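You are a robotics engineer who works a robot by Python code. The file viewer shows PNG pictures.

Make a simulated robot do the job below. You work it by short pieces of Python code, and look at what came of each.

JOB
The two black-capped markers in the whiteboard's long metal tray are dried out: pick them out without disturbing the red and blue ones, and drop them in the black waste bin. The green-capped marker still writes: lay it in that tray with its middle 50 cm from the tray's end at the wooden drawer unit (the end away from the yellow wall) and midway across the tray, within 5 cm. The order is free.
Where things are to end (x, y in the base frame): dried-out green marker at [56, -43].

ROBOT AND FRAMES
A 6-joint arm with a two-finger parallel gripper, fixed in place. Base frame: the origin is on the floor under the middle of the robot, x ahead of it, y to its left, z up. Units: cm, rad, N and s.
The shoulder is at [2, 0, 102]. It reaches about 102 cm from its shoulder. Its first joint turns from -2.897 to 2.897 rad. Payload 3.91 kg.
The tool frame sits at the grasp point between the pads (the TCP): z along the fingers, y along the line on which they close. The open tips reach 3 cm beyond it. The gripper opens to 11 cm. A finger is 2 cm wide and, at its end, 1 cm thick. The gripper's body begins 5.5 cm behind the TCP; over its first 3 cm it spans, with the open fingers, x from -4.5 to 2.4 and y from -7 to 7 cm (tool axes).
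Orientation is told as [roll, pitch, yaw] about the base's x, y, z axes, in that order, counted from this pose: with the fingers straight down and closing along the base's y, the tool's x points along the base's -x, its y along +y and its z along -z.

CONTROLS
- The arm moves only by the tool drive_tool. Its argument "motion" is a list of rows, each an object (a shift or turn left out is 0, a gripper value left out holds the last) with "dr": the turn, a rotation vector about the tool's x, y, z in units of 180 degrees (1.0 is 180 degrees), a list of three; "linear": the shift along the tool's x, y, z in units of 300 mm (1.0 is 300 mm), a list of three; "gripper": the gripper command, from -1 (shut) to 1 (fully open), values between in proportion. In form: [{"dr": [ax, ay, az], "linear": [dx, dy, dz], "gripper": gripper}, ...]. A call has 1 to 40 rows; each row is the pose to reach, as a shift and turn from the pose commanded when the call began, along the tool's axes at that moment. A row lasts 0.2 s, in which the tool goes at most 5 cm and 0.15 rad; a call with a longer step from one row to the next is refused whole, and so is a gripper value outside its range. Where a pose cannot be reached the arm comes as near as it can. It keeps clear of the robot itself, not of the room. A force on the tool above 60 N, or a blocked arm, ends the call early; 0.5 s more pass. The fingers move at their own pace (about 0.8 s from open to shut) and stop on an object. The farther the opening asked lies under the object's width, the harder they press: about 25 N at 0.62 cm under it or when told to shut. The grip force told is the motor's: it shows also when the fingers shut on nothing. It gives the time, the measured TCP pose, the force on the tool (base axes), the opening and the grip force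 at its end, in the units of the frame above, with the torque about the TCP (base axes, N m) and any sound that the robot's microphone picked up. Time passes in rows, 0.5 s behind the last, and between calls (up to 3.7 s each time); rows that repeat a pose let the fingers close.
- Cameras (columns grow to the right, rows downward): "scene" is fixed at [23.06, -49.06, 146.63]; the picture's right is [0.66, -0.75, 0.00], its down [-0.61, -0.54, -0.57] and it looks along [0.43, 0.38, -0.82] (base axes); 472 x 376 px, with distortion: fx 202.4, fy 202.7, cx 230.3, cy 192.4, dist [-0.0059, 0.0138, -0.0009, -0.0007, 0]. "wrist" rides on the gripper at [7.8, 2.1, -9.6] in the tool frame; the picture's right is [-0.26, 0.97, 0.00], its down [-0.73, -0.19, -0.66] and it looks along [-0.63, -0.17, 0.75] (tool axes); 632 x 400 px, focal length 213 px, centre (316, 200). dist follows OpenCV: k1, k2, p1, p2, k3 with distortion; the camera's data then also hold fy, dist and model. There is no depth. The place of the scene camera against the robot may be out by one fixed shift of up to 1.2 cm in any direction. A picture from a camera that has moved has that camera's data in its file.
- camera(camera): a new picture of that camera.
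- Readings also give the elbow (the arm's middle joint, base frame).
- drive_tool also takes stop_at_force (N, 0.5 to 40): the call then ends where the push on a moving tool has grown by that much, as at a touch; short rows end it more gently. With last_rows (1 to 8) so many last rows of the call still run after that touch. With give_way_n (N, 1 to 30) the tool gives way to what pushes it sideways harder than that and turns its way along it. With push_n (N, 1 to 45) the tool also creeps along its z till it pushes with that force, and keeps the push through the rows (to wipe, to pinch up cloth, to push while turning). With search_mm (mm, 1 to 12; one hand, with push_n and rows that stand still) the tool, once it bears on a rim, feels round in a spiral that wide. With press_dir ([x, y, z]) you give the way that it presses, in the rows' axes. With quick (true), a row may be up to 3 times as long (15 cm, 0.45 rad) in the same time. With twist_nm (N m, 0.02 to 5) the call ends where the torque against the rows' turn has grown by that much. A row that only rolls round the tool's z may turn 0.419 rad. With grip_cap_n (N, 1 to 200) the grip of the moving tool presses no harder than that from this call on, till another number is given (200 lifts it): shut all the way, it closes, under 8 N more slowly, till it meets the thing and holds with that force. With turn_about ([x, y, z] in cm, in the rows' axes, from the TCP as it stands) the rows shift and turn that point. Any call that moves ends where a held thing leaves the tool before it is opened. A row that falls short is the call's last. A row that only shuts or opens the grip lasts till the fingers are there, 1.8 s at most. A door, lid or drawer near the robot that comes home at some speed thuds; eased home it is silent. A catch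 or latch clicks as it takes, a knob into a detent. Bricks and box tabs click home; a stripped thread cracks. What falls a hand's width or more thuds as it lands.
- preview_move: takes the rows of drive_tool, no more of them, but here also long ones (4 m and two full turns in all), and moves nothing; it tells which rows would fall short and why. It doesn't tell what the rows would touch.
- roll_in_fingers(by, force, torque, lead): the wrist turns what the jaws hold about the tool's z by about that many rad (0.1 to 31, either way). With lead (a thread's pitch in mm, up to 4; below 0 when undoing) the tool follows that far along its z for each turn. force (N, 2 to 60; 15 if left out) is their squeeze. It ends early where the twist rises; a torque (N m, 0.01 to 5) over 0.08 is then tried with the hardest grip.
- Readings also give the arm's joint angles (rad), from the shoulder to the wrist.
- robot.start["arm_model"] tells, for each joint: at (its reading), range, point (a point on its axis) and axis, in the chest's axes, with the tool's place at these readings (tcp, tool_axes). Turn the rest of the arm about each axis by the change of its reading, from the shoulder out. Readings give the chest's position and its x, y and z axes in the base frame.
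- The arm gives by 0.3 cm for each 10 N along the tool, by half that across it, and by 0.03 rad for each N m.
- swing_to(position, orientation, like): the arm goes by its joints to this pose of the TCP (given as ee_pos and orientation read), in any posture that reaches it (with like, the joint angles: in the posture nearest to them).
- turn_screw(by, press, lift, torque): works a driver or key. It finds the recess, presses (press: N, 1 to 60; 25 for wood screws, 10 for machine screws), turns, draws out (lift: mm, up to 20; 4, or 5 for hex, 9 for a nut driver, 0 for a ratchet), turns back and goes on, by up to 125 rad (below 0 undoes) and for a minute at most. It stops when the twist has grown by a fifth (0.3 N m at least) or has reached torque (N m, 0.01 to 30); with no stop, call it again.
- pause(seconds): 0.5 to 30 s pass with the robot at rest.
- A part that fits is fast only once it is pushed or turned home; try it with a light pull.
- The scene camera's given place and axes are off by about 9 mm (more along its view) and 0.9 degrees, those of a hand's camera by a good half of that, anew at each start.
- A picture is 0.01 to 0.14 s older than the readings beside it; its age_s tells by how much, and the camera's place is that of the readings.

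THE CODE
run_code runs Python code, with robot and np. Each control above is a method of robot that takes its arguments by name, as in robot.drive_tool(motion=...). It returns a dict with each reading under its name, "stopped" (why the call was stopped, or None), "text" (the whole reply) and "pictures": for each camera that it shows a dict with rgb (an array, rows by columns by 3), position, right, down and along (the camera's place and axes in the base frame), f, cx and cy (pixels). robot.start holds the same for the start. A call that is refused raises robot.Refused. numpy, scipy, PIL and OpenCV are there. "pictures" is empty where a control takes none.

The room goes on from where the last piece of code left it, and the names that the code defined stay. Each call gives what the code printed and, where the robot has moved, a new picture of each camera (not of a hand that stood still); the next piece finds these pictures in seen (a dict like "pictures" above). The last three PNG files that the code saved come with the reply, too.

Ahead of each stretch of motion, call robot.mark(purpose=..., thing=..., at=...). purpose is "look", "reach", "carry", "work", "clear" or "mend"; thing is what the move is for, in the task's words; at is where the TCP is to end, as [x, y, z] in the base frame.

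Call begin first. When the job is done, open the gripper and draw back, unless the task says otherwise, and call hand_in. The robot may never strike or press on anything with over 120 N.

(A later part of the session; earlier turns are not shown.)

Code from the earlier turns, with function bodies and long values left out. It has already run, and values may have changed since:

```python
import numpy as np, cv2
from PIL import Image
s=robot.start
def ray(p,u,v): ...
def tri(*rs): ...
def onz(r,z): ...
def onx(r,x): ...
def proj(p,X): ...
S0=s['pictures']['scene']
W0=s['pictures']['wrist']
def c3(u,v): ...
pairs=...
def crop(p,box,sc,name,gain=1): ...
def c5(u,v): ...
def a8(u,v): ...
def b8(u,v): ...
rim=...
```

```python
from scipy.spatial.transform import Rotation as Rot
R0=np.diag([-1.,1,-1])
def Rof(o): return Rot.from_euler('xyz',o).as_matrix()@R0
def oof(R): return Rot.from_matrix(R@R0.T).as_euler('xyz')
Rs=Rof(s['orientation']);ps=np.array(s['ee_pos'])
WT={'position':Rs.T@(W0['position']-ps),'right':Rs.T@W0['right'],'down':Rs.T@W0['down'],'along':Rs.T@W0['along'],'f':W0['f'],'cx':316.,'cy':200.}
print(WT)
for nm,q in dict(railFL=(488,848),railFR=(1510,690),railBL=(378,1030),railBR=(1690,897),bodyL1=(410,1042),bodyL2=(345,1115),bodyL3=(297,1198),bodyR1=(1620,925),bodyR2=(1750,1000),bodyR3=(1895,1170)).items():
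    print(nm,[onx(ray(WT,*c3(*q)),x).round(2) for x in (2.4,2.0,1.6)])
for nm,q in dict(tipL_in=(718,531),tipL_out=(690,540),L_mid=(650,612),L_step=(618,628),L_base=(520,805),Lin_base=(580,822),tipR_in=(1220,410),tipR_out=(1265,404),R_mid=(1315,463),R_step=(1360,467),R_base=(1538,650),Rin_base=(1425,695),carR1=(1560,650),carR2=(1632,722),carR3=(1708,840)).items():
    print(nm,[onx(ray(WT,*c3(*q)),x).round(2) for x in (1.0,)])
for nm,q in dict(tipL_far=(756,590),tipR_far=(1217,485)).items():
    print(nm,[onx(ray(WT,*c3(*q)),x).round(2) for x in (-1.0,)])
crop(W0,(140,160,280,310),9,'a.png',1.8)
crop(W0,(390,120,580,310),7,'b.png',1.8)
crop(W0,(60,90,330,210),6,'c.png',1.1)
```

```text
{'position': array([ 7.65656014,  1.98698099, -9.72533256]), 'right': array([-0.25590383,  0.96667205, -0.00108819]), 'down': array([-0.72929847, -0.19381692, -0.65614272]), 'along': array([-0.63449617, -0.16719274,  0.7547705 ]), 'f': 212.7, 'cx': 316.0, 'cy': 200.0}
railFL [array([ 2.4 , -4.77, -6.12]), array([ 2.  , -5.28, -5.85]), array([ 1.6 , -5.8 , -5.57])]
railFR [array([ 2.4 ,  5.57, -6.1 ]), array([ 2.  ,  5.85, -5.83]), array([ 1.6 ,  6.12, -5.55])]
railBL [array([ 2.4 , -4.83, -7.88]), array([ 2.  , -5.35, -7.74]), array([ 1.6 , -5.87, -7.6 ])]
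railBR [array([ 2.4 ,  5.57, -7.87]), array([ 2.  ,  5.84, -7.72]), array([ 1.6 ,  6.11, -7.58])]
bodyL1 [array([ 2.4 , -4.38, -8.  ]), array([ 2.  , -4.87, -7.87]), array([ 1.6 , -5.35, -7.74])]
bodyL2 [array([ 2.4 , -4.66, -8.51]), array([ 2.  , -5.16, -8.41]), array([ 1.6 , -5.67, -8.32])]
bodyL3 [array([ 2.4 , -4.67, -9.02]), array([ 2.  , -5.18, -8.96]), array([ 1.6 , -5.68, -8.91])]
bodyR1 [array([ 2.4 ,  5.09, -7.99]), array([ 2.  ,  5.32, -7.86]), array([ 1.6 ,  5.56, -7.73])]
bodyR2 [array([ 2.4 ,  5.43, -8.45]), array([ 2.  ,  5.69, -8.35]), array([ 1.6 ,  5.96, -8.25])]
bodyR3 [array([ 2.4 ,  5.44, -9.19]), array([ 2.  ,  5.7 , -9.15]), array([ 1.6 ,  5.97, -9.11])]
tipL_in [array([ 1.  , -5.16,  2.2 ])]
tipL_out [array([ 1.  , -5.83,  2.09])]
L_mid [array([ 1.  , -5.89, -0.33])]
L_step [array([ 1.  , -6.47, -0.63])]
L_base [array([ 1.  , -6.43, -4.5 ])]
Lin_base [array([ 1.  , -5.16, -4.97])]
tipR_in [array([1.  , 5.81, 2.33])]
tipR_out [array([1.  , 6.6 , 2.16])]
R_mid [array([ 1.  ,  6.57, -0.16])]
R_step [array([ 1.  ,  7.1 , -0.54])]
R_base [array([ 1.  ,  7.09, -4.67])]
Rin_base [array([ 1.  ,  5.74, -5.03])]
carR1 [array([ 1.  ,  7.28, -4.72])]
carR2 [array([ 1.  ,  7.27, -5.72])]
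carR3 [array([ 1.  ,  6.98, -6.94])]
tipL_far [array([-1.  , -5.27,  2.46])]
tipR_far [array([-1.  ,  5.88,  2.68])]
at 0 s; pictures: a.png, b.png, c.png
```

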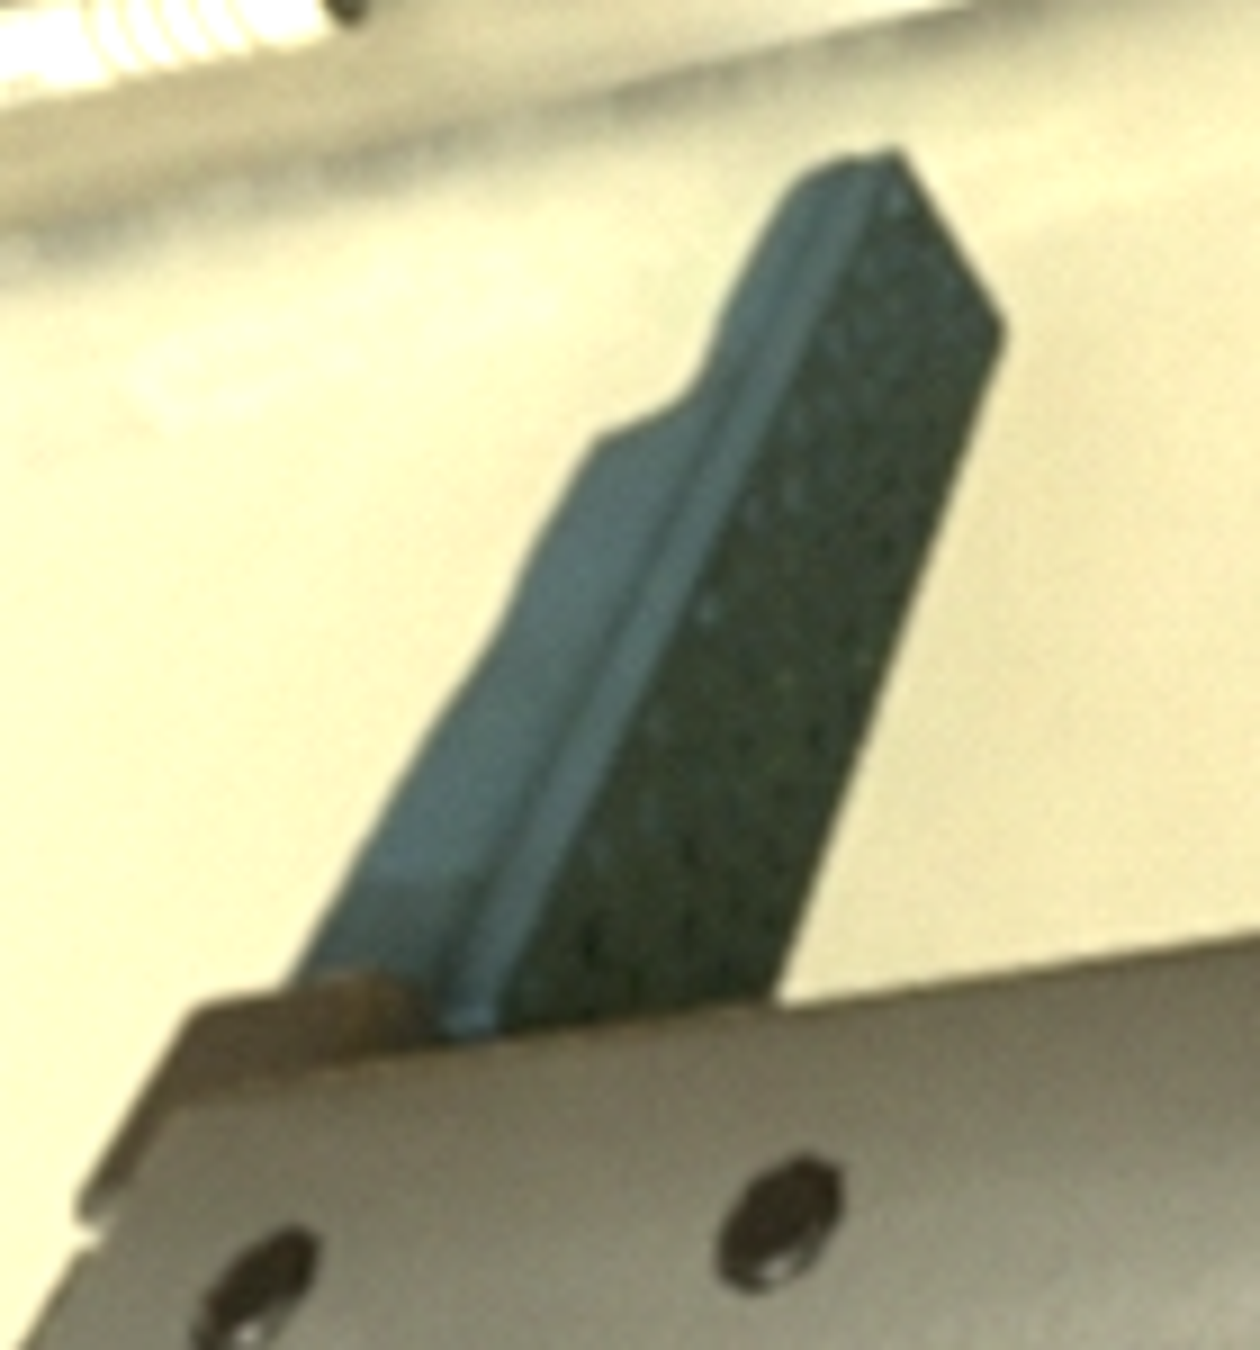

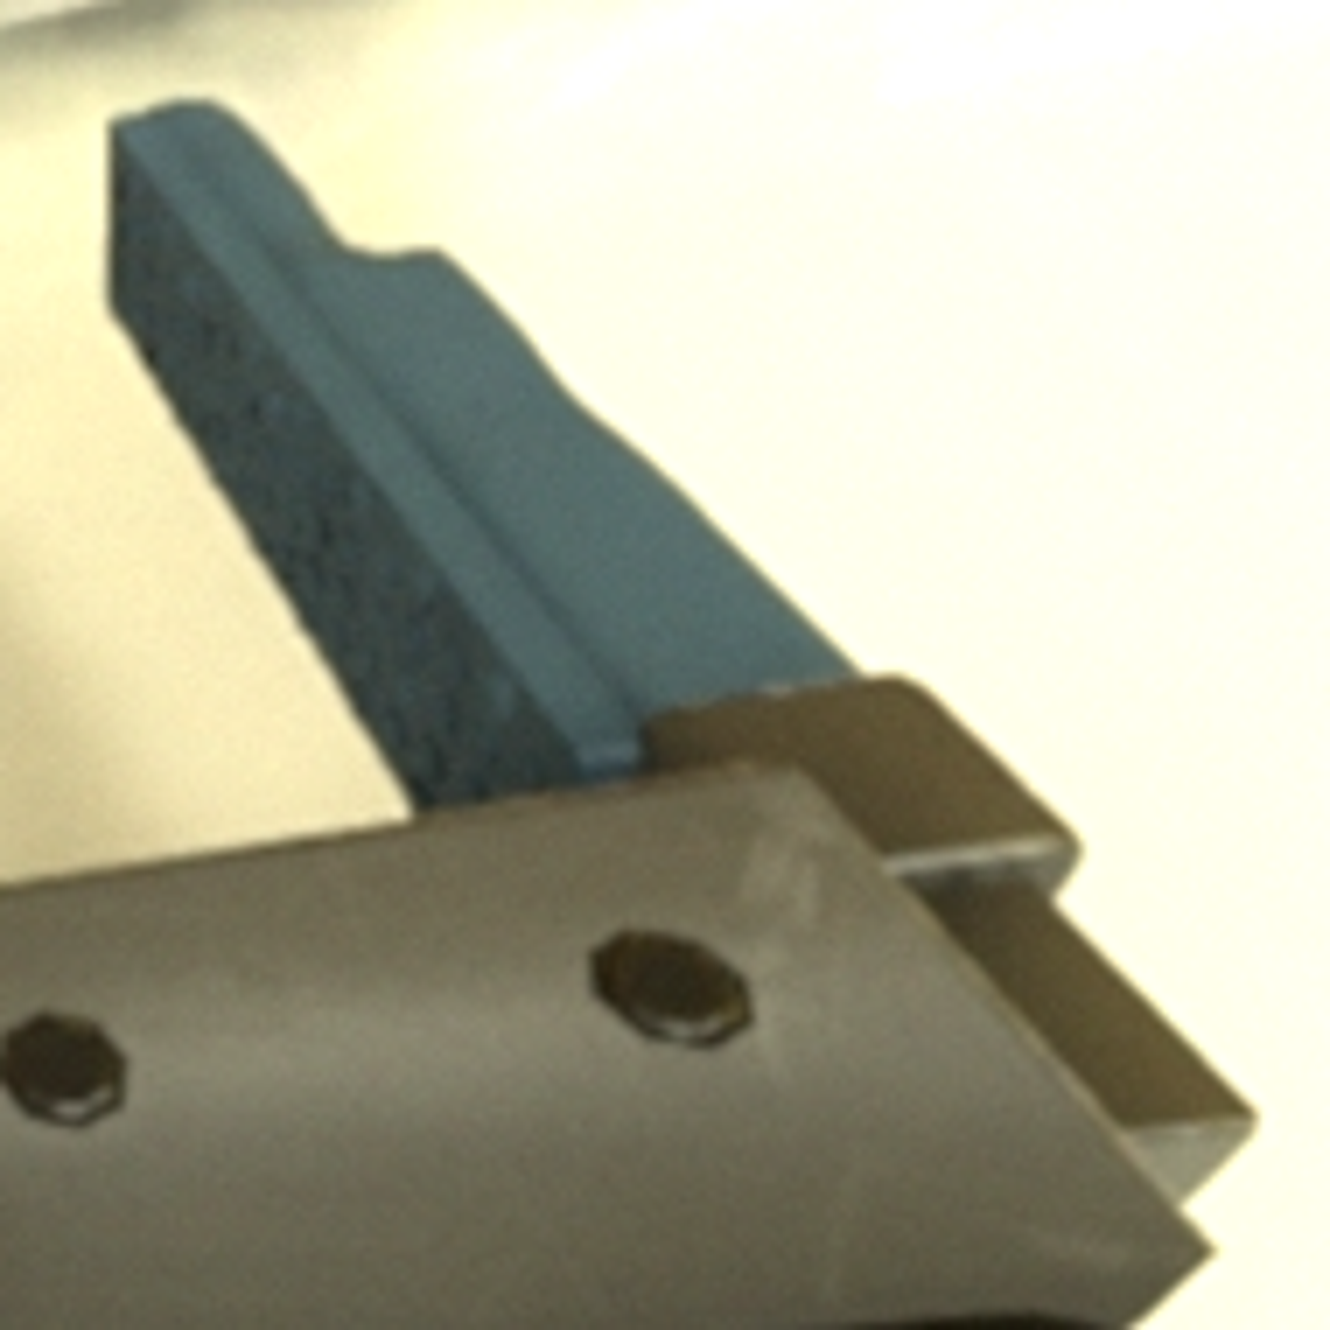

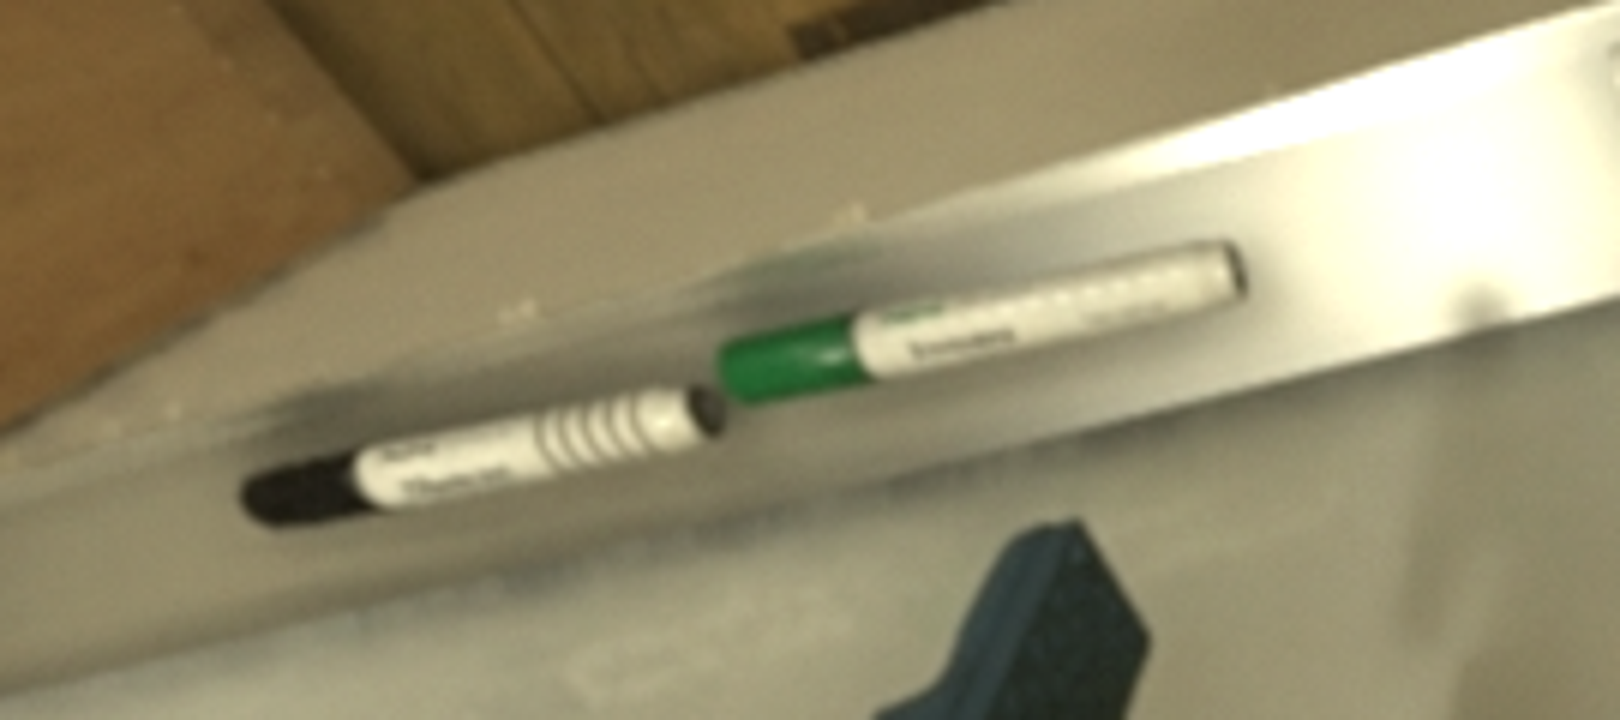

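```python
from scipy.spatial.transform import Slerp
from scipy.special import comb
cmd={'p':np.array([52.46,-9.08,97.78]),'R':R0.copy(),'w':11.0}
def Rg(yaw,tilt,lean=0):
    # yaw about z, then tilt about tool x (fingertips toward the board), lean about tool y
    R=Rot.from_euler('z',yaw,degrees=True).as_matrix()@R0
    return R@Rot.from_euler('x',tilt,degrees=True).as_matrix()@Rot.from_euler('y',lean,degrees=True).as_matrix()
def g_of(w): return float(np.clip(2*w/11-1,-1,1))
def rows_of(poses):
    out=[]
    for p,R,w in poses:
        r={'linear':(cmd['R'].T@(p-cmd['p'])/30).tolist(),'dr':(Rot.from_matrix(cmd['R'].T@R).as_rotvec()/np.pi).tolist()}
        if w is not None: r['gripper']=g_of(w)
        out.append(r)
    return out
def sm(x): x=np.clip(x,0,1); return x*x*(3-2*x)
def bez(ctrl,R1,w=None,rs=(0,1),ws=0,vmax=4.5,amax=0.13,nmin=3):
    C=np.array([cmd['p']]+[np.array(c,float) for c in ctrl]);n=len(C)-1
    t=np.linspace(0,1,600)
    P=sum(comb(n,i)*(t**i*(1-t)**(n-i))[:,None]*C[i] for i in range(n+1))
    L=np.r_[0,np.cumsum(np.linalg.norm(np.diff(P,axis=0),axis=1))];f=L/max(L[-1],1e-9)
    rv=Rot.from_matrix(cmd['R'].T@R1).as_rotvec()
    x=np.clip((f-rs[0])/(rs[1]-rs[0]),0,1); a=x if rs==(0,1) else 0.5*x+0.5*sm(x)
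    cost=np.r_[0,np.cumsum(np.maximum(np.diff(L)/vmax,np.diff(a)*np.linalg.norm(rv)/amax))]
    N=nmin
    while True:
        v=np.array([min(1,(i+.7)/2.7,(N-1-i+.7)/2.7) for i in range(N)])
        if v.sum()>=cost[-1]: break
        N+=1
    cs=np.cumsum(v)/v.sum()*cost[-1]
    out=[]
    for c in cs:
        p=np.array([np.interp(c,cost,P[:,k]) for k in range(3)]);aa=np.interp(c,cost,a);ff=np.interp(c,cost,f)
        out.append((p,cmd['R']@Rot.from_rotvec(rv*aa).as_matrix(),w if ff>=ws else None))
    return out
log=[]
def go(poses,**k):
    r=robot.drive_tool(motion=rows_of(poses),**k)
    if r['stopped']:
        cmd['p']=np.array(r['ee_pos'],float);cmd['R']=Rof(r['orientation'])
    else:
        cmd['p']=poses[-1][0].copy();cmd['R']=poses[-1][1].copy()
    for q in poses:
        if q[2] is not None: cmd['w']=q[2]
    log.append(r);print(r['text']);print('cmd',cmd['p'].round(2),oof(cmd['R']).round(3))
    return r
def handpts(w):
    h=w/2;P=[]
    for sx in(-1,1):
        for sy in(-1,1):
            P+=[(sx,sy*h,3),(sx,sy*(h+1),3),(sx,sy*(h+1.5),-0.2),(sx*1.2,sy*(h+1.6),-4.5),(sx*2.4,sy*5.5,-5.8),(sx*2.4,sy*5.5,-11)]
    P+=[(-4.5,1.5,-7),(-4.5,-1.5,-7),(10,-.5,-9),(10,4.5,-9)]
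    return np.array(P,float)
def maxx(p,R,w): return (p+handpts(w)@R.T)[:,0].max()
RA=Rg(86.5,17);print(RA.round(2))
mA=np.array([55.1,-39.3,77.9])
pl=bez([(47.5,-18,97),(48,-36,95),mA-RA[:,2]*11],RA,w=3.6)
print(len(pl),[round(maxx(p,R,11 if i<5 else 3.6),1) for i,(p,R,w) in enumerate(pl)])
print(robot.preview_move(motion=rows_of(pl))['text'])
```

```text
[[-0.06 -0.95  0.29]
 [-1.    0.06 -0.02]
 [ 0.   -0.29 -0.96]]
15 [np.float64(56.7), np.float64(56.0), np.float64(55.1), np.float64(54.3), np.float64(53.6), np.float64(53.5), np.float64(53.5), np.float64(53.5), np.float64(53.6), np.float64(53.8), np.float64(54.0), np.float64(54.4), np.float64(54.9), np.float64(55.4), np.float64(55.6)]
every row is in reach
at 0 s; pictures: scene, wrist
```

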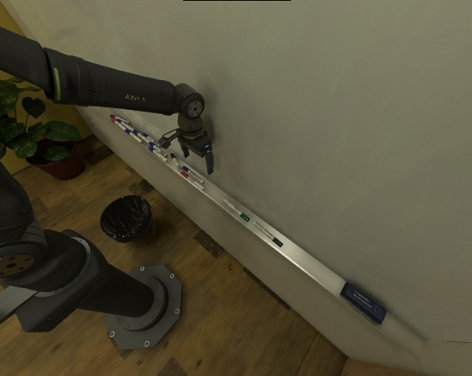

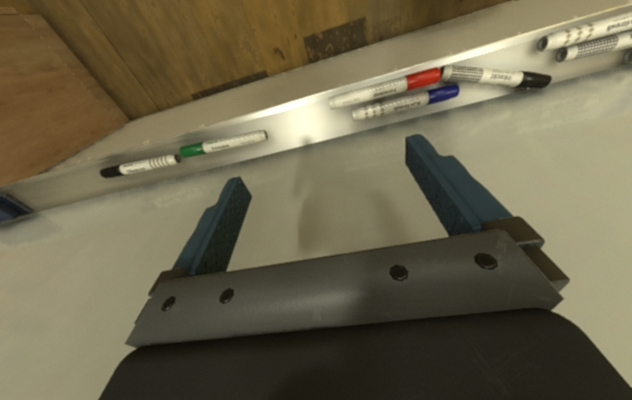

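```python
robot.mark(purpose='reach',thing='black-capped marker',at=(mA-RA[:,2]*2.7).round(1).tolist())
r=go(pl)
```

```text
time: 3.5
ee_pos: [52.08, -39.16, 88.54]
orientation: [-0.299, 0.004, 1.506]
ft_force: [-0.4, 0.5, 0.1]
moment: [-0.02, -0.01, 0.01]
width: 3.61
grasp_force: 0.0
joint angles: [0.723, 0.792, 0.0, 1.396, 0.269, 0.731, -2.41]
elbow: [22.64, -18.32, 133.67]
joints allow a turn about the tool's z of: [5.411, -0.524]
chest position: [-0.05, -0.05, 102.0]
chest axes: [[1.0, 0.0, 0.0], [0.0, 1.0, 0.0], [0.0, 0.0, 1.0]]
cmd [ 51.89 -39.1   88.42] [-0.297  0.     1.51 ]
at 4 s; pictures: scene, wrist
```

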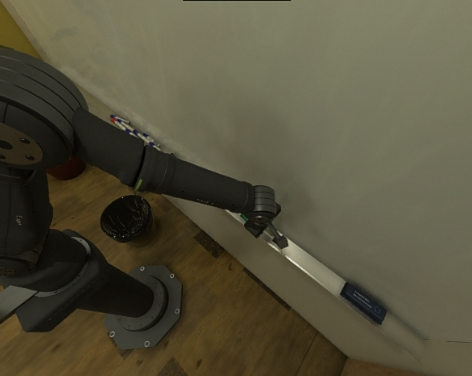

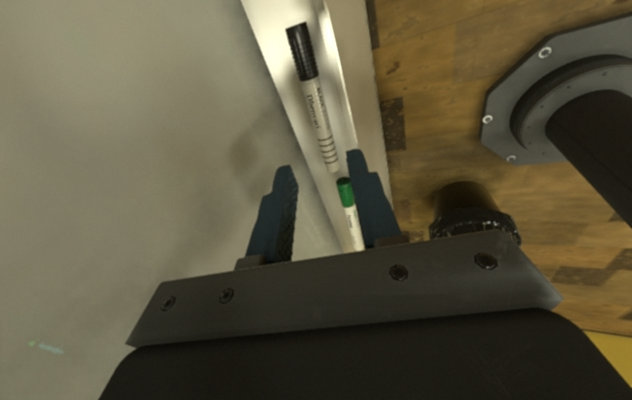

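```python
W1=seen['wrist'];S1=seen['scene'];r1=r
print({k:v for k,v in W1.items() if k!='rgb'})
def toolcam(p,r):
    R=Rof(r['orientation']);t=np.array(r['ee_pos'])
    return {'position':R.T@(p['position']-t),'right':R.T@p['right'],'down':R.T@p['down'],'along':R.T@p['along'],'f':p['f'],'cx':316.,'cy':200.}
print(toolcam(W1,r1))
def avgpic(n,cam='wrist'):
    ps=[robot.camera(camera=cam)['pictures'][cam] for _ in range(n)]
    q=dict(ps[-1]);q['rgb']=np.mean([p['rgb'] for p in ps],0).round().astype(np.uint8);return q
crop(W1,(230,0,410,140),8,'a.png',1.0)
crop(W1,(230,130,420,280),8,'b.png',1.4)
crop(W1,(400,150,560,270),8,'c.png',2)
```

```text
{'position': array([ 46.63, -46.58,  96.96]), 'right': array([-0.9054,  0.3153, -0.2843]), 'down': array([0.04  , 0.7299, 0.6823]), 'along': array([ 0.4227,  0.6064, -0.6735]), 'f': 212.7, 'cx': 316.0, 'cy': 200.0, 'age_s': 0.044}
{'position': array([ 7.79093955,  2.26705175, -9.47718509]), 'right': array([-0.25714793,  0.96636566, -0.00144779]), 'down': array([-0.72822327, -0.19482138, -0.65698006]), 'along': array([-0.63518662, -0.16793237,  0.75388008]), 'f': 212.7, 'cx': 316.0, 'cy': 200.0}
at 4 s; pictures: a.png, b.png, c.png
```

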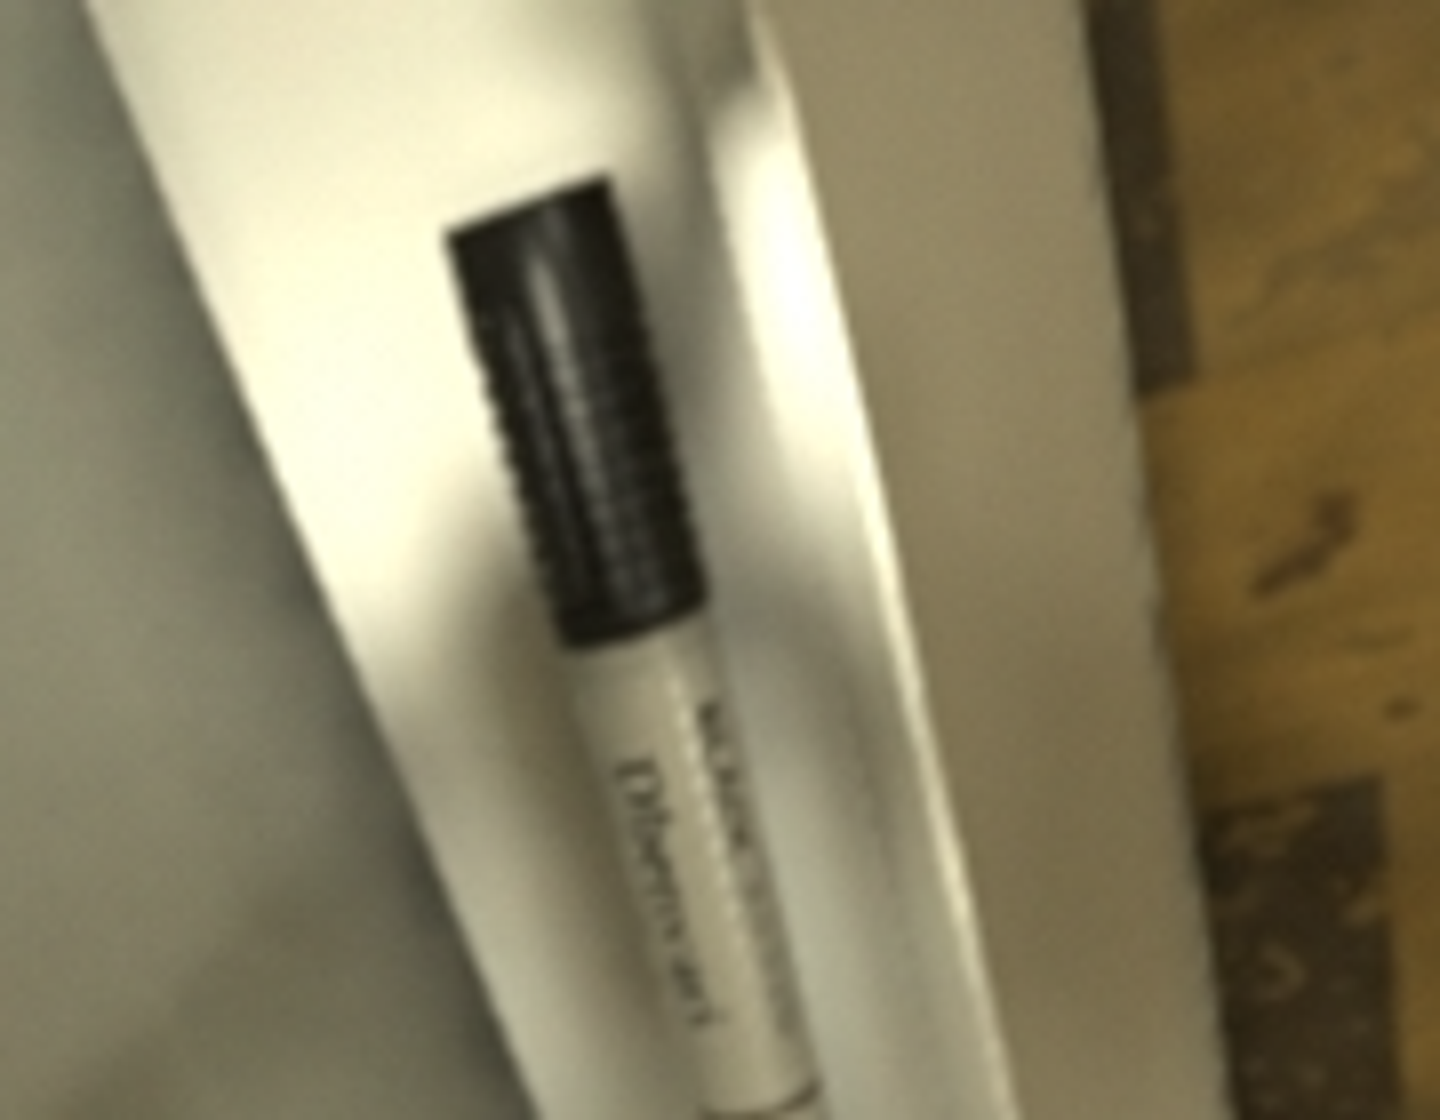

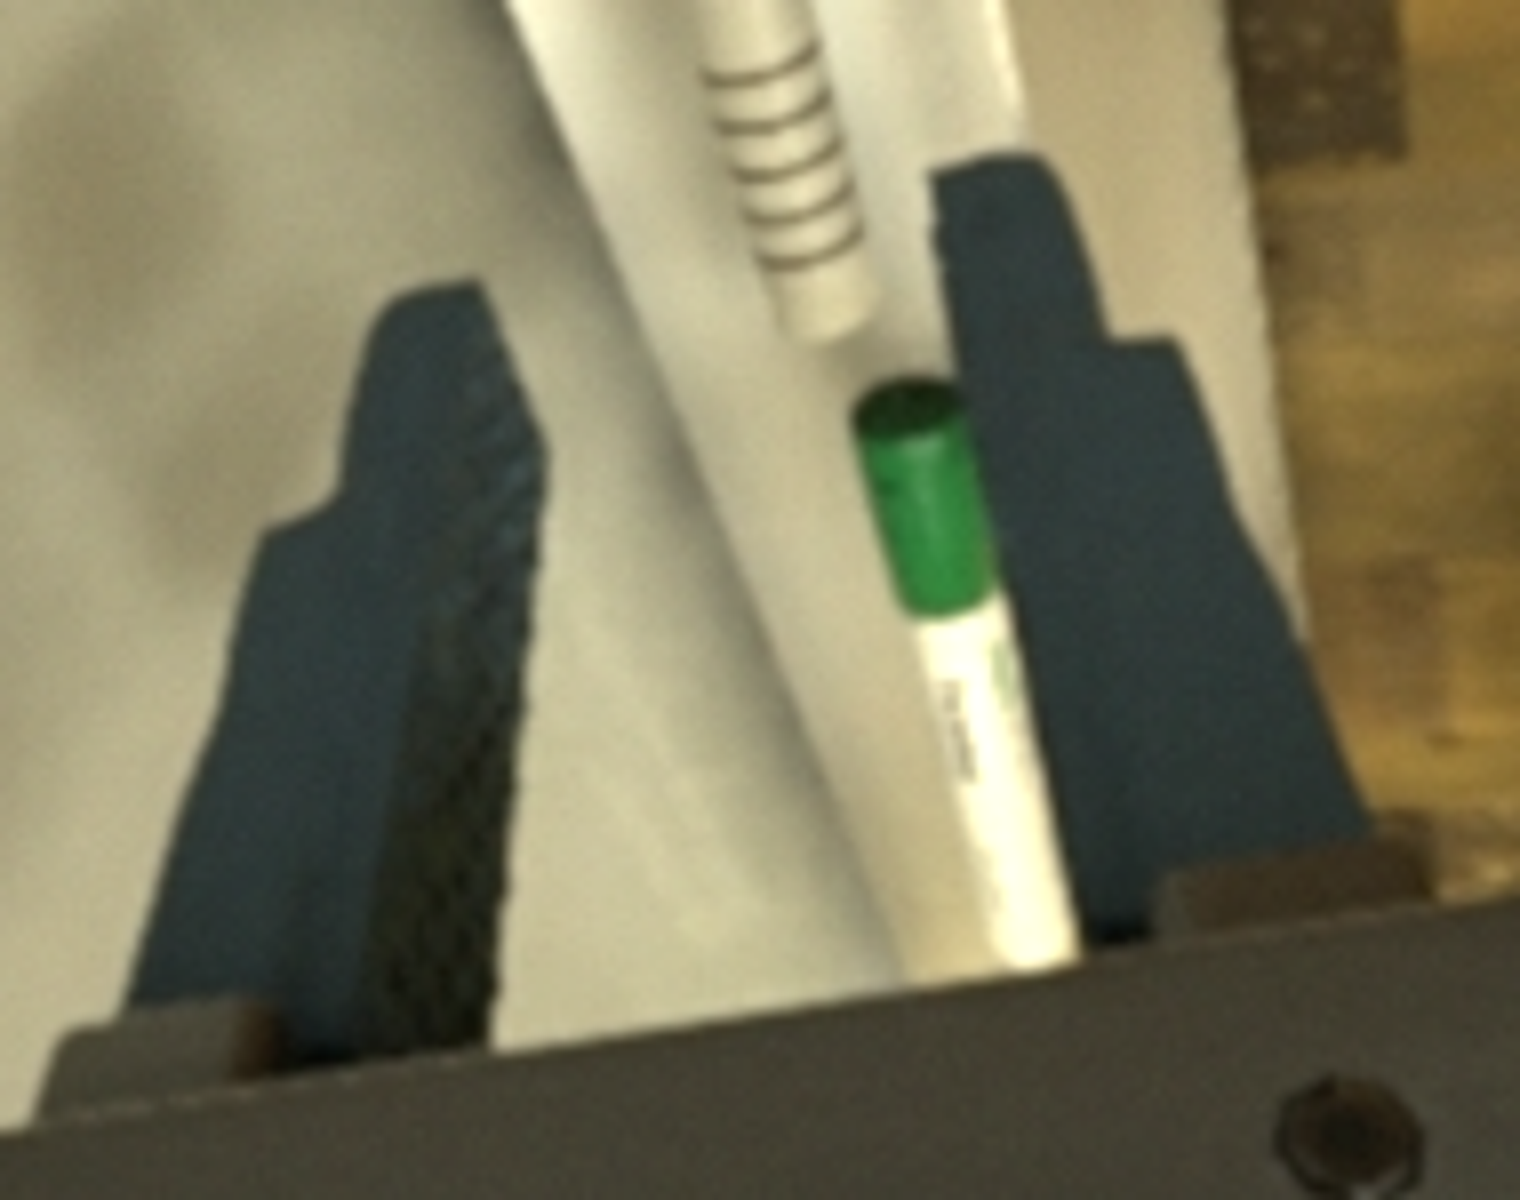

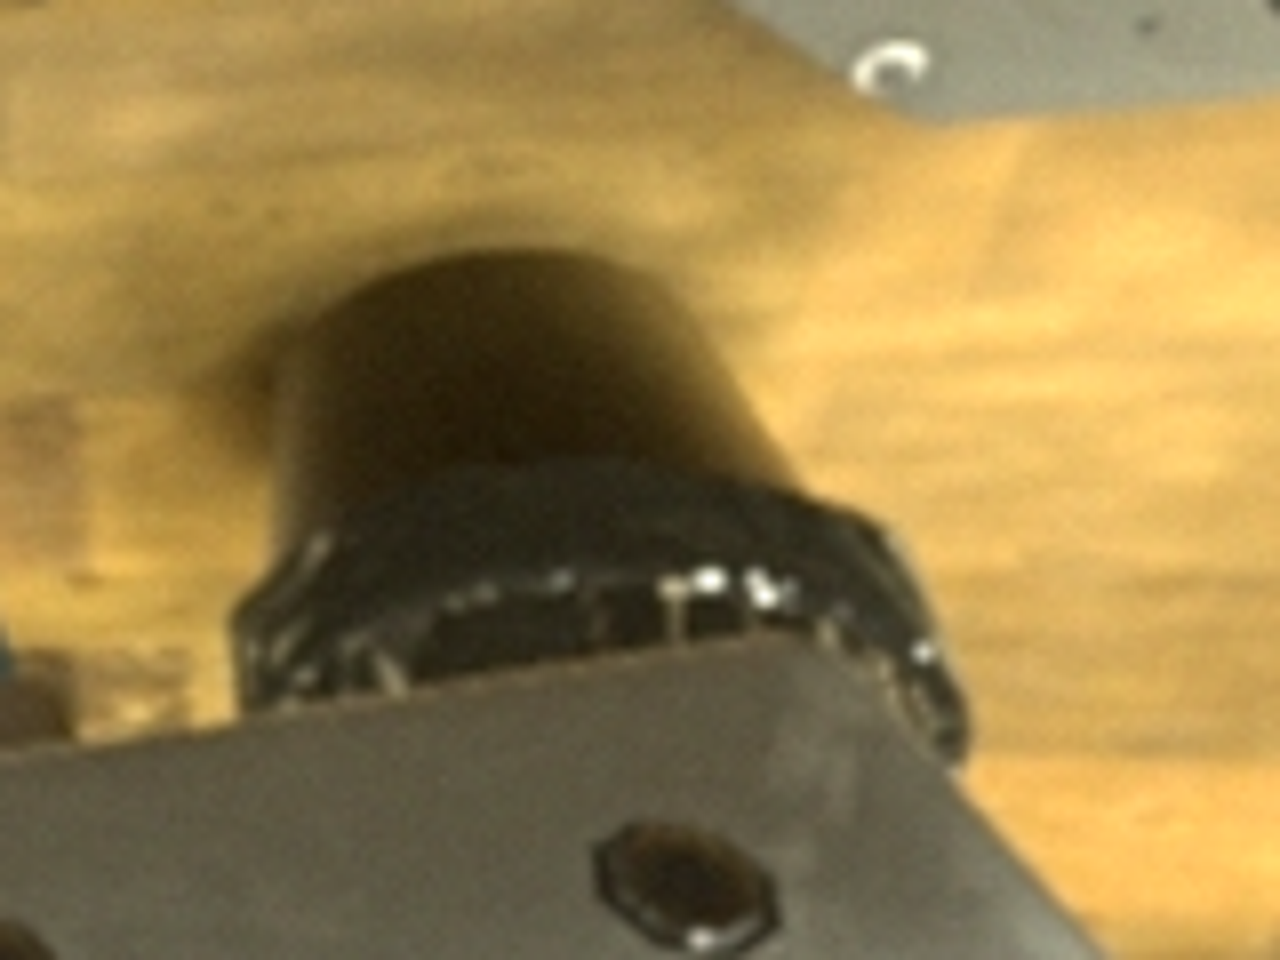

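```python
from scipy.optimize import least_squares
def cc(x0,y0,sc): return lambda u,v:(x0+(u+.5)/sc-.5,y0+(v+.5)/sc-.5)
w0a,w0b,w0c=cc(140,160,9),cc(390,120,7),cc(60,90,6);w1a,w1b,w1c=cc(230,0,8),cc(230,130,8),cc(400,150,8)
T1=toolcam(W1,r1)
def orth(M):
    U,_,V=np.linalg.svd(M);return U@V
Cn=orth(np.mean([np.c_[T['right'],T['down'],T['along']] for T in (WT,T1)],0));cn=np.array([7.8,2.1,-9.6])
def toolpose(p,r,pc,Rc):
    Ra=orth(np.c_[p['right'],p['down'],p['along']])@Cn.T
    R=orth(Ra+Rof(r['orientation'])+Rc)
    return (p['position']-R@cn+np.array(r['ee_pos'])+pc)/3,R
poses={'W0':toolpose(W0,s,np.array([52.47,-9.1,97.8]),R0),'W1':toolpose(W1,r1,cmd['p'],cmd['R'])}
def mk(pos,M,base):
    q={k:v for k,v in base.items() if k!='rgb'};q.update(position=pos,right=M[:,0],down=M[:,1],along=M[:,2]);return q
def cams(x):
    c=cn+x[:3];C=Rot.from_rotvec(x[3:6]).as_matrix()@Cn
    out={'T':mk(c,C,W0)}
    for k,(p,R) in poses.items(): out[k]=mk(p+R@c,R@C,W0)
    out['S']=mk(S0['position']+x[6:9],Rot.from_rotvec(x[9:12]).as_matrix()@np.c_[S0['right'],S0['down'],S0['along']],S0)
    return out
fing=[(1,-5.49,w0a(897,148)),(-1,-5.49,w0a(1005,325)),(1,5.49,w0b(112,122)),(-1,5.49,w0b(108,300)),(1,-1.8,w1b(480,280)),(-1,-1.8,w1b(548,452)),(1,1.8,w1b(930,178))]
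obs={'f1':{'W0':c3(912,113),'W1':w1a(1380,775),'S':c3(652,775)},'f2':{'W0':c3(1097,52),'W1':w1b(1408,155),'S':c3(581,713)},
'f3':{'W0':c3(800,213),'W1':w1a(1197,375),'S':c3(729,815)},'f4':{'W0':c3(836,160),'W1':w1a(1310,545),'S':c3(690,798)},
'Acap':{'W0':w0c(262,497),'W1':w1a(528,205),'S':a8(1455,1166)},'Abd':{'W0':w0c(375,480),'W1':w1a(635,622),'S':a8(1390,1114)},'Aend':{'W0':w0c(707,411),'W1':w1b(830,315)},
'Gcap':{'W0':w0c(733,375),'W1':w1b(910,408),'S':a8(1188,962)},'Gbd':{'W0':w0c(866,346),'W1':w1b(950,592),'S':a8(1130,916)}}
def solve():
    names=list(obs);c0=cams(np.zeros(12))
    X0=[tri(*[ray(c0[k],*uv) for k,uv in obs[n].items()])[0] for n in names]
    def res(x):
        c=cams(x);e=list(x[:3]/.35)+list(x[3:6]/.006)+list(x[6:9]/.9)+list(x[9:12]/.012)+[(x[12]-1)/.08,(x[13]-3)/.15]
        for sx,y,uv in fing: e+=list((proj(c['T'],[sx*x[12],y,x[13]])-uv)/.5)
        for sy,q,zz in ((-1,(488,848),x[15]),(1,(1510,690),x[15]),(-1,(378,1030),x[16]),(1,(1690,897),x[16])): e+=list((proj(c['T'],[2.4,sy*x[14],zz])-c3(*q))/1.5)
        for i,n in enumerate(names):
            X=x[17+3*i:20+3*i]
            for k,uv in obs[n].items(): e+=list((proj(c[k],X)-uv)/.7)
            if n[0]=='f': e.append(X[2]/.1)
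        return np.array(e)
    o=least_squares(res,np.r_[np.zeros(12),1,3,5.3,-6,-8,np.ravel(X0)])
    sd=np.sqrt(np.diag(np.linalg.inv(o.jac.T@o.jac)))
    print(o.x[:17].round(3),'rms',np.sqrt(np.mean(o.fun**2)).round(2),np.abs(o.fun).max().round(1))
    P={n:o.x[17+3*i:20+3*i] for i,n in enumerate(names)}
    for i,n in enumerate(names): print(n,P[n].round(2),sd[17+3*i:20+3*i].round(2))
    return o.x,P
xc,P=solve();C=cams(xc)
zm=np.mean([P[k][2] for k in P if k[0] in 'AG'])
print('zm',zm,'cap dia',np.linalg.norm(np.cross(P['Acap']-ray(C['W1'],*w1a(445,232))[0],ray(C['W1'],*w1a(445,232))[1]))+np.linalg.norm(np.cross(P['Acap']-ray(C['W1'],*w1a(610,176))[0],ray(C['W1'],*w1a(610,176))[1])))
for z in (zm-1.3,zm-.9,zm-.5,zm,zm+.5):
    print(round(z,2),'back',[onz(ray(C['W1'],*q),z)[0].round(2) for q in (w1a(85,0),w1a(535,1115),w1b(700,480))],[onz(ray(C['W0'],*q),z)[0].round(2) for q in (w0c(1000,452),w0c(1615,297),c5(1000,430))])
    print('   lip',[onz(ray(C['W1'],*q),z)[0].round(2) for q in (w1a(795,100),w1a(890,520),w1a(1020,1110))],[onz(ray(C['W0'],*q),z)[0].round(2) for q in (w0c(1200,118),c5(0,442),c5(1000,152))])
    print('   lip foot',[onz(ray(C['W1'],*q),z)[0].round(2) for q in (w1a(712,170),w1a(750,340))],[onz(ray(C['W0'],*q),z)[0].round(2) for q in (w0c(1200,162),c5(900,228))])
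```

```text
[-1.760e-01 -4.210e-01  5.050e-01 -2.000e-03  1.000e-03  2.000e-03
  4.020e-01 -8.010e-01  2.220e-01 -5.000e-03 -2.000e-03 -0.000e+00
  9.080e-01  2.976e+00  5.207e+00 -5.482e+00 -7.250e+00] rms 0.75 2.4
f1 [ 50.26 -13.67  -0.  ] [0.2  0.21 0.1 ]
f2 [ 5.033e+01  1.079e+01 -1.000e-02] [0.21 0.23 0.1 ]
f3 [ 5.672e+01 -3.298e+01 -1.000e-02] [0.2  0.19 0.1 ]
f4 [ 5.252e+01 -2.494e+01  2.000e-02] [0.19 0.2  0.1 ]
Acap [ 54.91 -46.81  77.  ] [0.08 0.05 0.17]
Abd [ 55.14 -43.18  77.03] [0.08 0.06 0.17]
Aend [ 55.8  -33.24  76.68] [0.08 0.08 0.17]
Gcap [ 54.94 -31.62  76.97] [0.07 0.08 0.16]
Gbd [ 55.16 -27.83  76.99] [0.08 0.09 0.16]
zm 76.93234190551314 cap dia 1.6499760371730083
75.63 back [np.float64(59.39), np.float64(59.48), np.float64(59.51)] [np.float64(59.51), np.float64(59.52), np.float64(59.46)]
   lip [np.float64(52.56), np.float64(52.54), np.float64(52.53)] [np.float64(52.57), np.float64(52.62), np.float64(52.68)]
   lip foot [np.float64(53.51), np.float64(53.55)] [np.float64(53.51), np.float64(53.7)]
76.03 back [np.float64(59.16), np.float64(59.25), np.float64(59.28)] [np.float64(59.32), np.float64(59.33), np.float64(59.28)]
   lip [np.float64(52.46), np.float64(52.43), np.float64(52.43)] [np.float64(52.47), np.float64(52.52), np.float64(52.58)]
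   lip foot [np.float64(53.39), np.float64(53.43)] [np.float64(53.4), np.float64(53.59)]
76.43 back [np.float64(58.93), np.float64(59.02), np.float64(59.05)] [np.float64(59.14), np.float64(59.14), np.float64(59.09)]
   lip [np.float64(52.36), np.float64(52.33), np.float64(52.33)] [np.float64(52.37), np.float64(52.42), np.float64(52.48)]
   lip foot [np.float64(53.27), np.float64(53.31)] [np.float64(53.29), np.float64(53.47)]
76.93 back [np.float64(58.64), np.float64(58.73), np.float64(58.75)] [np.float64(58.9), np.float64(58.91), np.float64(58.86)]
   lip [np.float64(52.23), np.float64(52.21), np.float64(52.2)] [np.float64(52.24), np.float64(52.3), np.float64(52.35)]
   lip foot [np.float64(53.12), np.float64(53.16)] [np.float64(53.15), np.float64(53.33)]
77.43 back [np.float64(58.35), np.float64(58.43), np.float64(58.46)] [np.float64(58.67), np.float64(58.67), np.float64(58.62)]
   lip [np.float64(52.1), np.float64(52.08), np.float64(52.07)] [np.float64(52.12), np.float64(52.18), np.float64(52.23)]
   lip foot [np.float64(52.97), np.float64(53.01)] [np.float64(53.01), np.float64(53.19)]
at 4 s; pictures: none, as the robot has not moved
```

```python
mA=np.array([55.35,-40.0,76.95]);RA=Rg(86.3,15)
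pl=bez([mA-RA[:,2]*5.3],RA,w=3.0,vmax=2)
print([round(maxx(p,R,3.0),1) for p,R,w in pl],maxx(mA-RA[:,2]*2.6,RA,3))
r2=go(pl)
```

```text
[np.float64(55.8), np.float64(56.1), np.float64(56.8), np.float64(57.4), np.float64(57.8), np.float64(57.9)] 58.63684774833345
time: 5.2
ee_pos: [54.0, -39.76, 82.21]
orientation: [-0.269, 0.002, 1.508]
ft_force: [1.0, 0.4, -0.4]
moment: [-0.04, 0.01, -0.02]
width: 3.0
grasp_force: 0.0
joint angles: [0.705, 0.93, 0.0, 1.325, 0.257, 0.682, -2.396]
elbow: [26.48, -20.66, 129.34]
joints allow a turn about the tool's z of: [5.411, -0.524]
chest position: [-0.05, -0.05, 102.0]
chest axes: [[1.0, 0.0, 0.0], [0.0, 1.0, 0.0], [0.0, 0.0, 1.0]]
cmd [ 53.98 -39.91  82.07] [-0.262  0.     1.506]
at 5 s; pictures: scene, wrist
```

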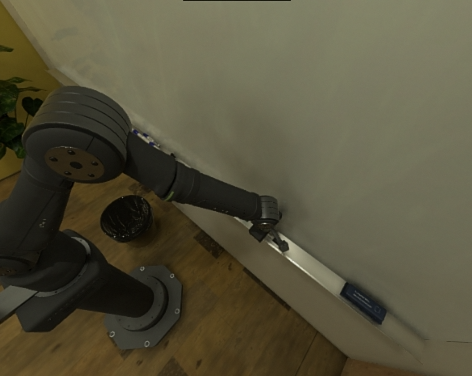

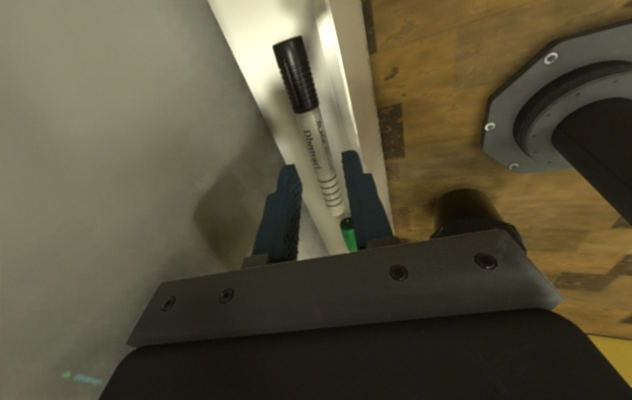

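```python
W2=seen['wrist'];poses['W2']=toolpose(W2,r2,cmd['p'],cmd['R']);C=cams(xc)
def overlay(p,cam,box,sc,name,pts=(),segs=(),gain=1):
    a=np.clip(p['rgb'].astype(float)*gain,0,255).astype(np.uint8)
    im=Image.fromarray(a).crop(box);a=np.array(im.resize((im.width*sc,im.height*sc),Image.BICUBIC))
    f=lambda X:tuple(int(round(t)) for t in (proj(cam,X)-np.array(box[:2])+.5)*sc-.5)
    for X in pts: cv2.circle(a,f(X),5,(255,0,255),-1)
    for A,B in segs: cv2.line(a,f(A),f(B),(255,0,0),1)
    Image.fromarray(a).save(name)
overlay(W2,C['W2'],(220,10,410,260),6,'a.png',[P[k] for k in P if k[0] in'AG']+[mA],[([59.2,-50,76.1],[59.2,-25,76.1]),([52.2,-50,77],[52.2,-25,77]),([53.4,-50,76.1],[53.4,-25,76.1])])
```

```text
at 5 s; pictures: a.png
```

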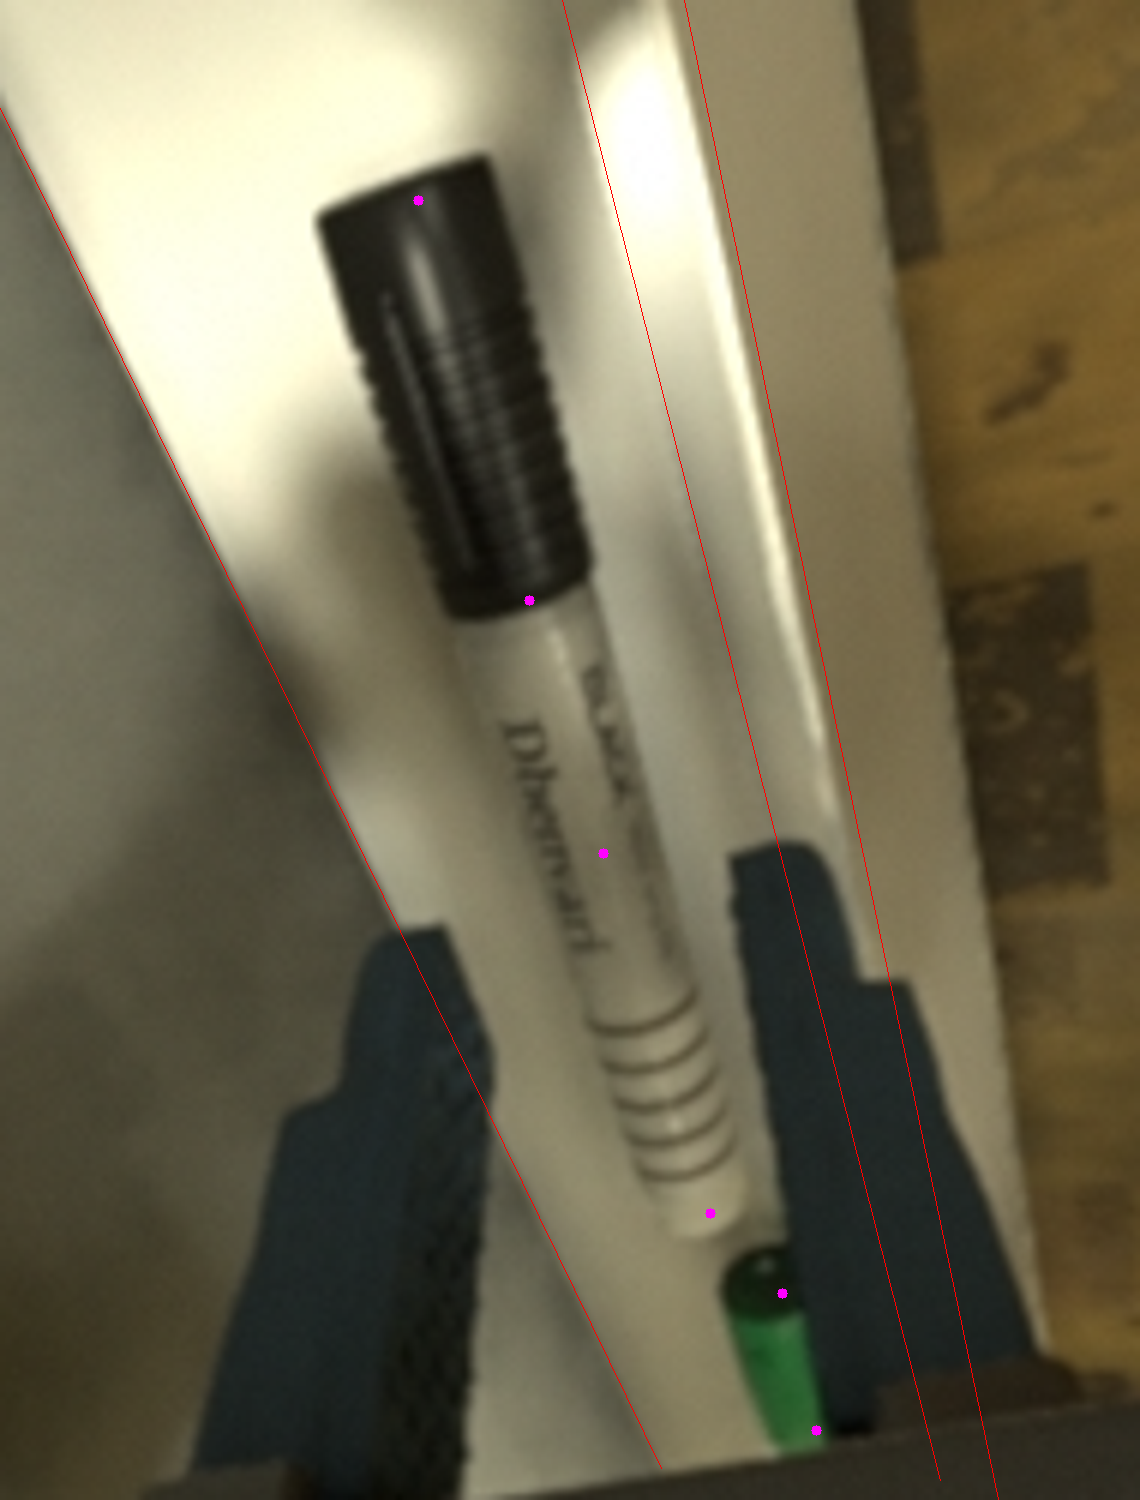

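```python
def descend(m,R,extra=0.75):
    p0=cmd['p'].copy();p1=m-R[:,2]*3.2
    n=int(np.ceil(np.linalg.norm(p1-p0)/0.45))
    sl=Slerp([0,1],Rot.from_matrix([cmd['R'],R]))
    pl=[(p0+(p1-p0)*(i+1)/n,sl((i+1)/n).as_matrix(),None) for i in range(n)]
    k=int(round(extra/0.125))
    return pl+[(p1-np.array([0,0,0.125*(i+1)]),R,None) for i in range(k)]
mA=np.array([55.45,-40.0,76.95])
r3=go(descend(mA,RA),stop_at_force=3)
```

```text
time: 7.1
ee_pos: [54.68, -39.89, 80.09]
orientation: [-0.269, 0.002, 1.508]
ft_force: [0.6, -0.4, 0.7]
moment: [0.04, -0.02, 0.02]
width: 2.99
grasp_force: 0.0
joint angles: [0.698, 0.974, 0.0, 1.302, 0.26, 0.661, -2.396]
elbow: [27.3, -21.18, 128.17]
joints allow a turn about the tool's z of: [5.411, -0.524]
chest position: [-0.05, -0.05, 102.0]
chest axes: [[1.0, 0.0, 0.0], [0.0, 1.0, 0.0], [0.0, 0.0, 1.0]]
stopped in row 7: the force on the tool changed by as much as was asked; the commanded pose now lies on the row's line, as far along as the tool got
cmd [ 54.68 -39.89  80.09] [-0.269  0.002  1.508]
at 7 s; pictures: scene, wrist
```

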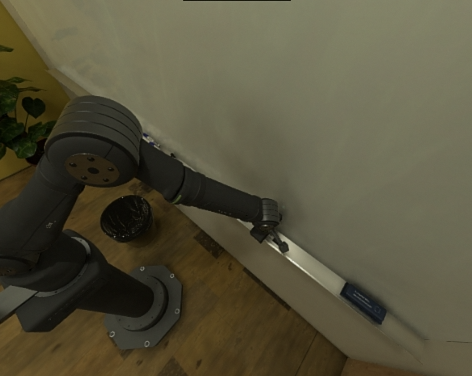

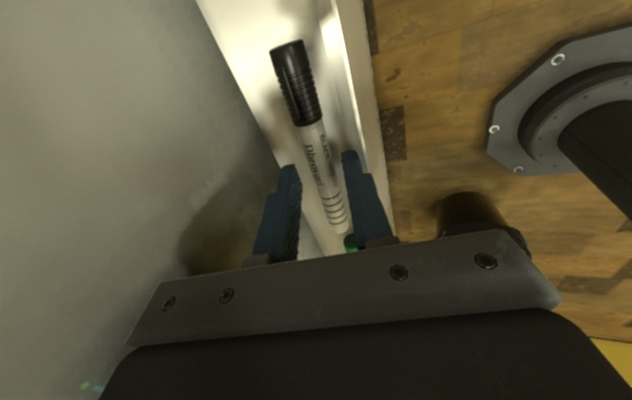

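```python
cmd['R']=RA.copy();cmd['p']=np.array([*(mA-RA[:,2]*3.2)[:2],80.0])
W3=seen['wrist'];poses['W3']=toolpose(W3,r3,np.array(r3['ee_pos']),cmd['R']);C=cams(xc)
print(poses['W3'][0],poses['W2'][0])
overlay(W3,C['W3'],(220,20,410,270),6,'a.png',[P[k] for k in P if k[0] in'AG']+[mA],[([59.2,-50,76.1],[59.2,-25,76.1]),([52.2,-50,77],[52.2,-25,77]),([53.4,-50,76.1],[53.4,-25,76.1])])
crop(W3,(260,110,400,220),10,'b.png',1.3)
```

```text
[ 54.66374447 -39.90223124  80.1027389 ] [ 53.96973341 -39.84229787  82.0922984 ]
at 7 s; pictures: a.png, b.png
```

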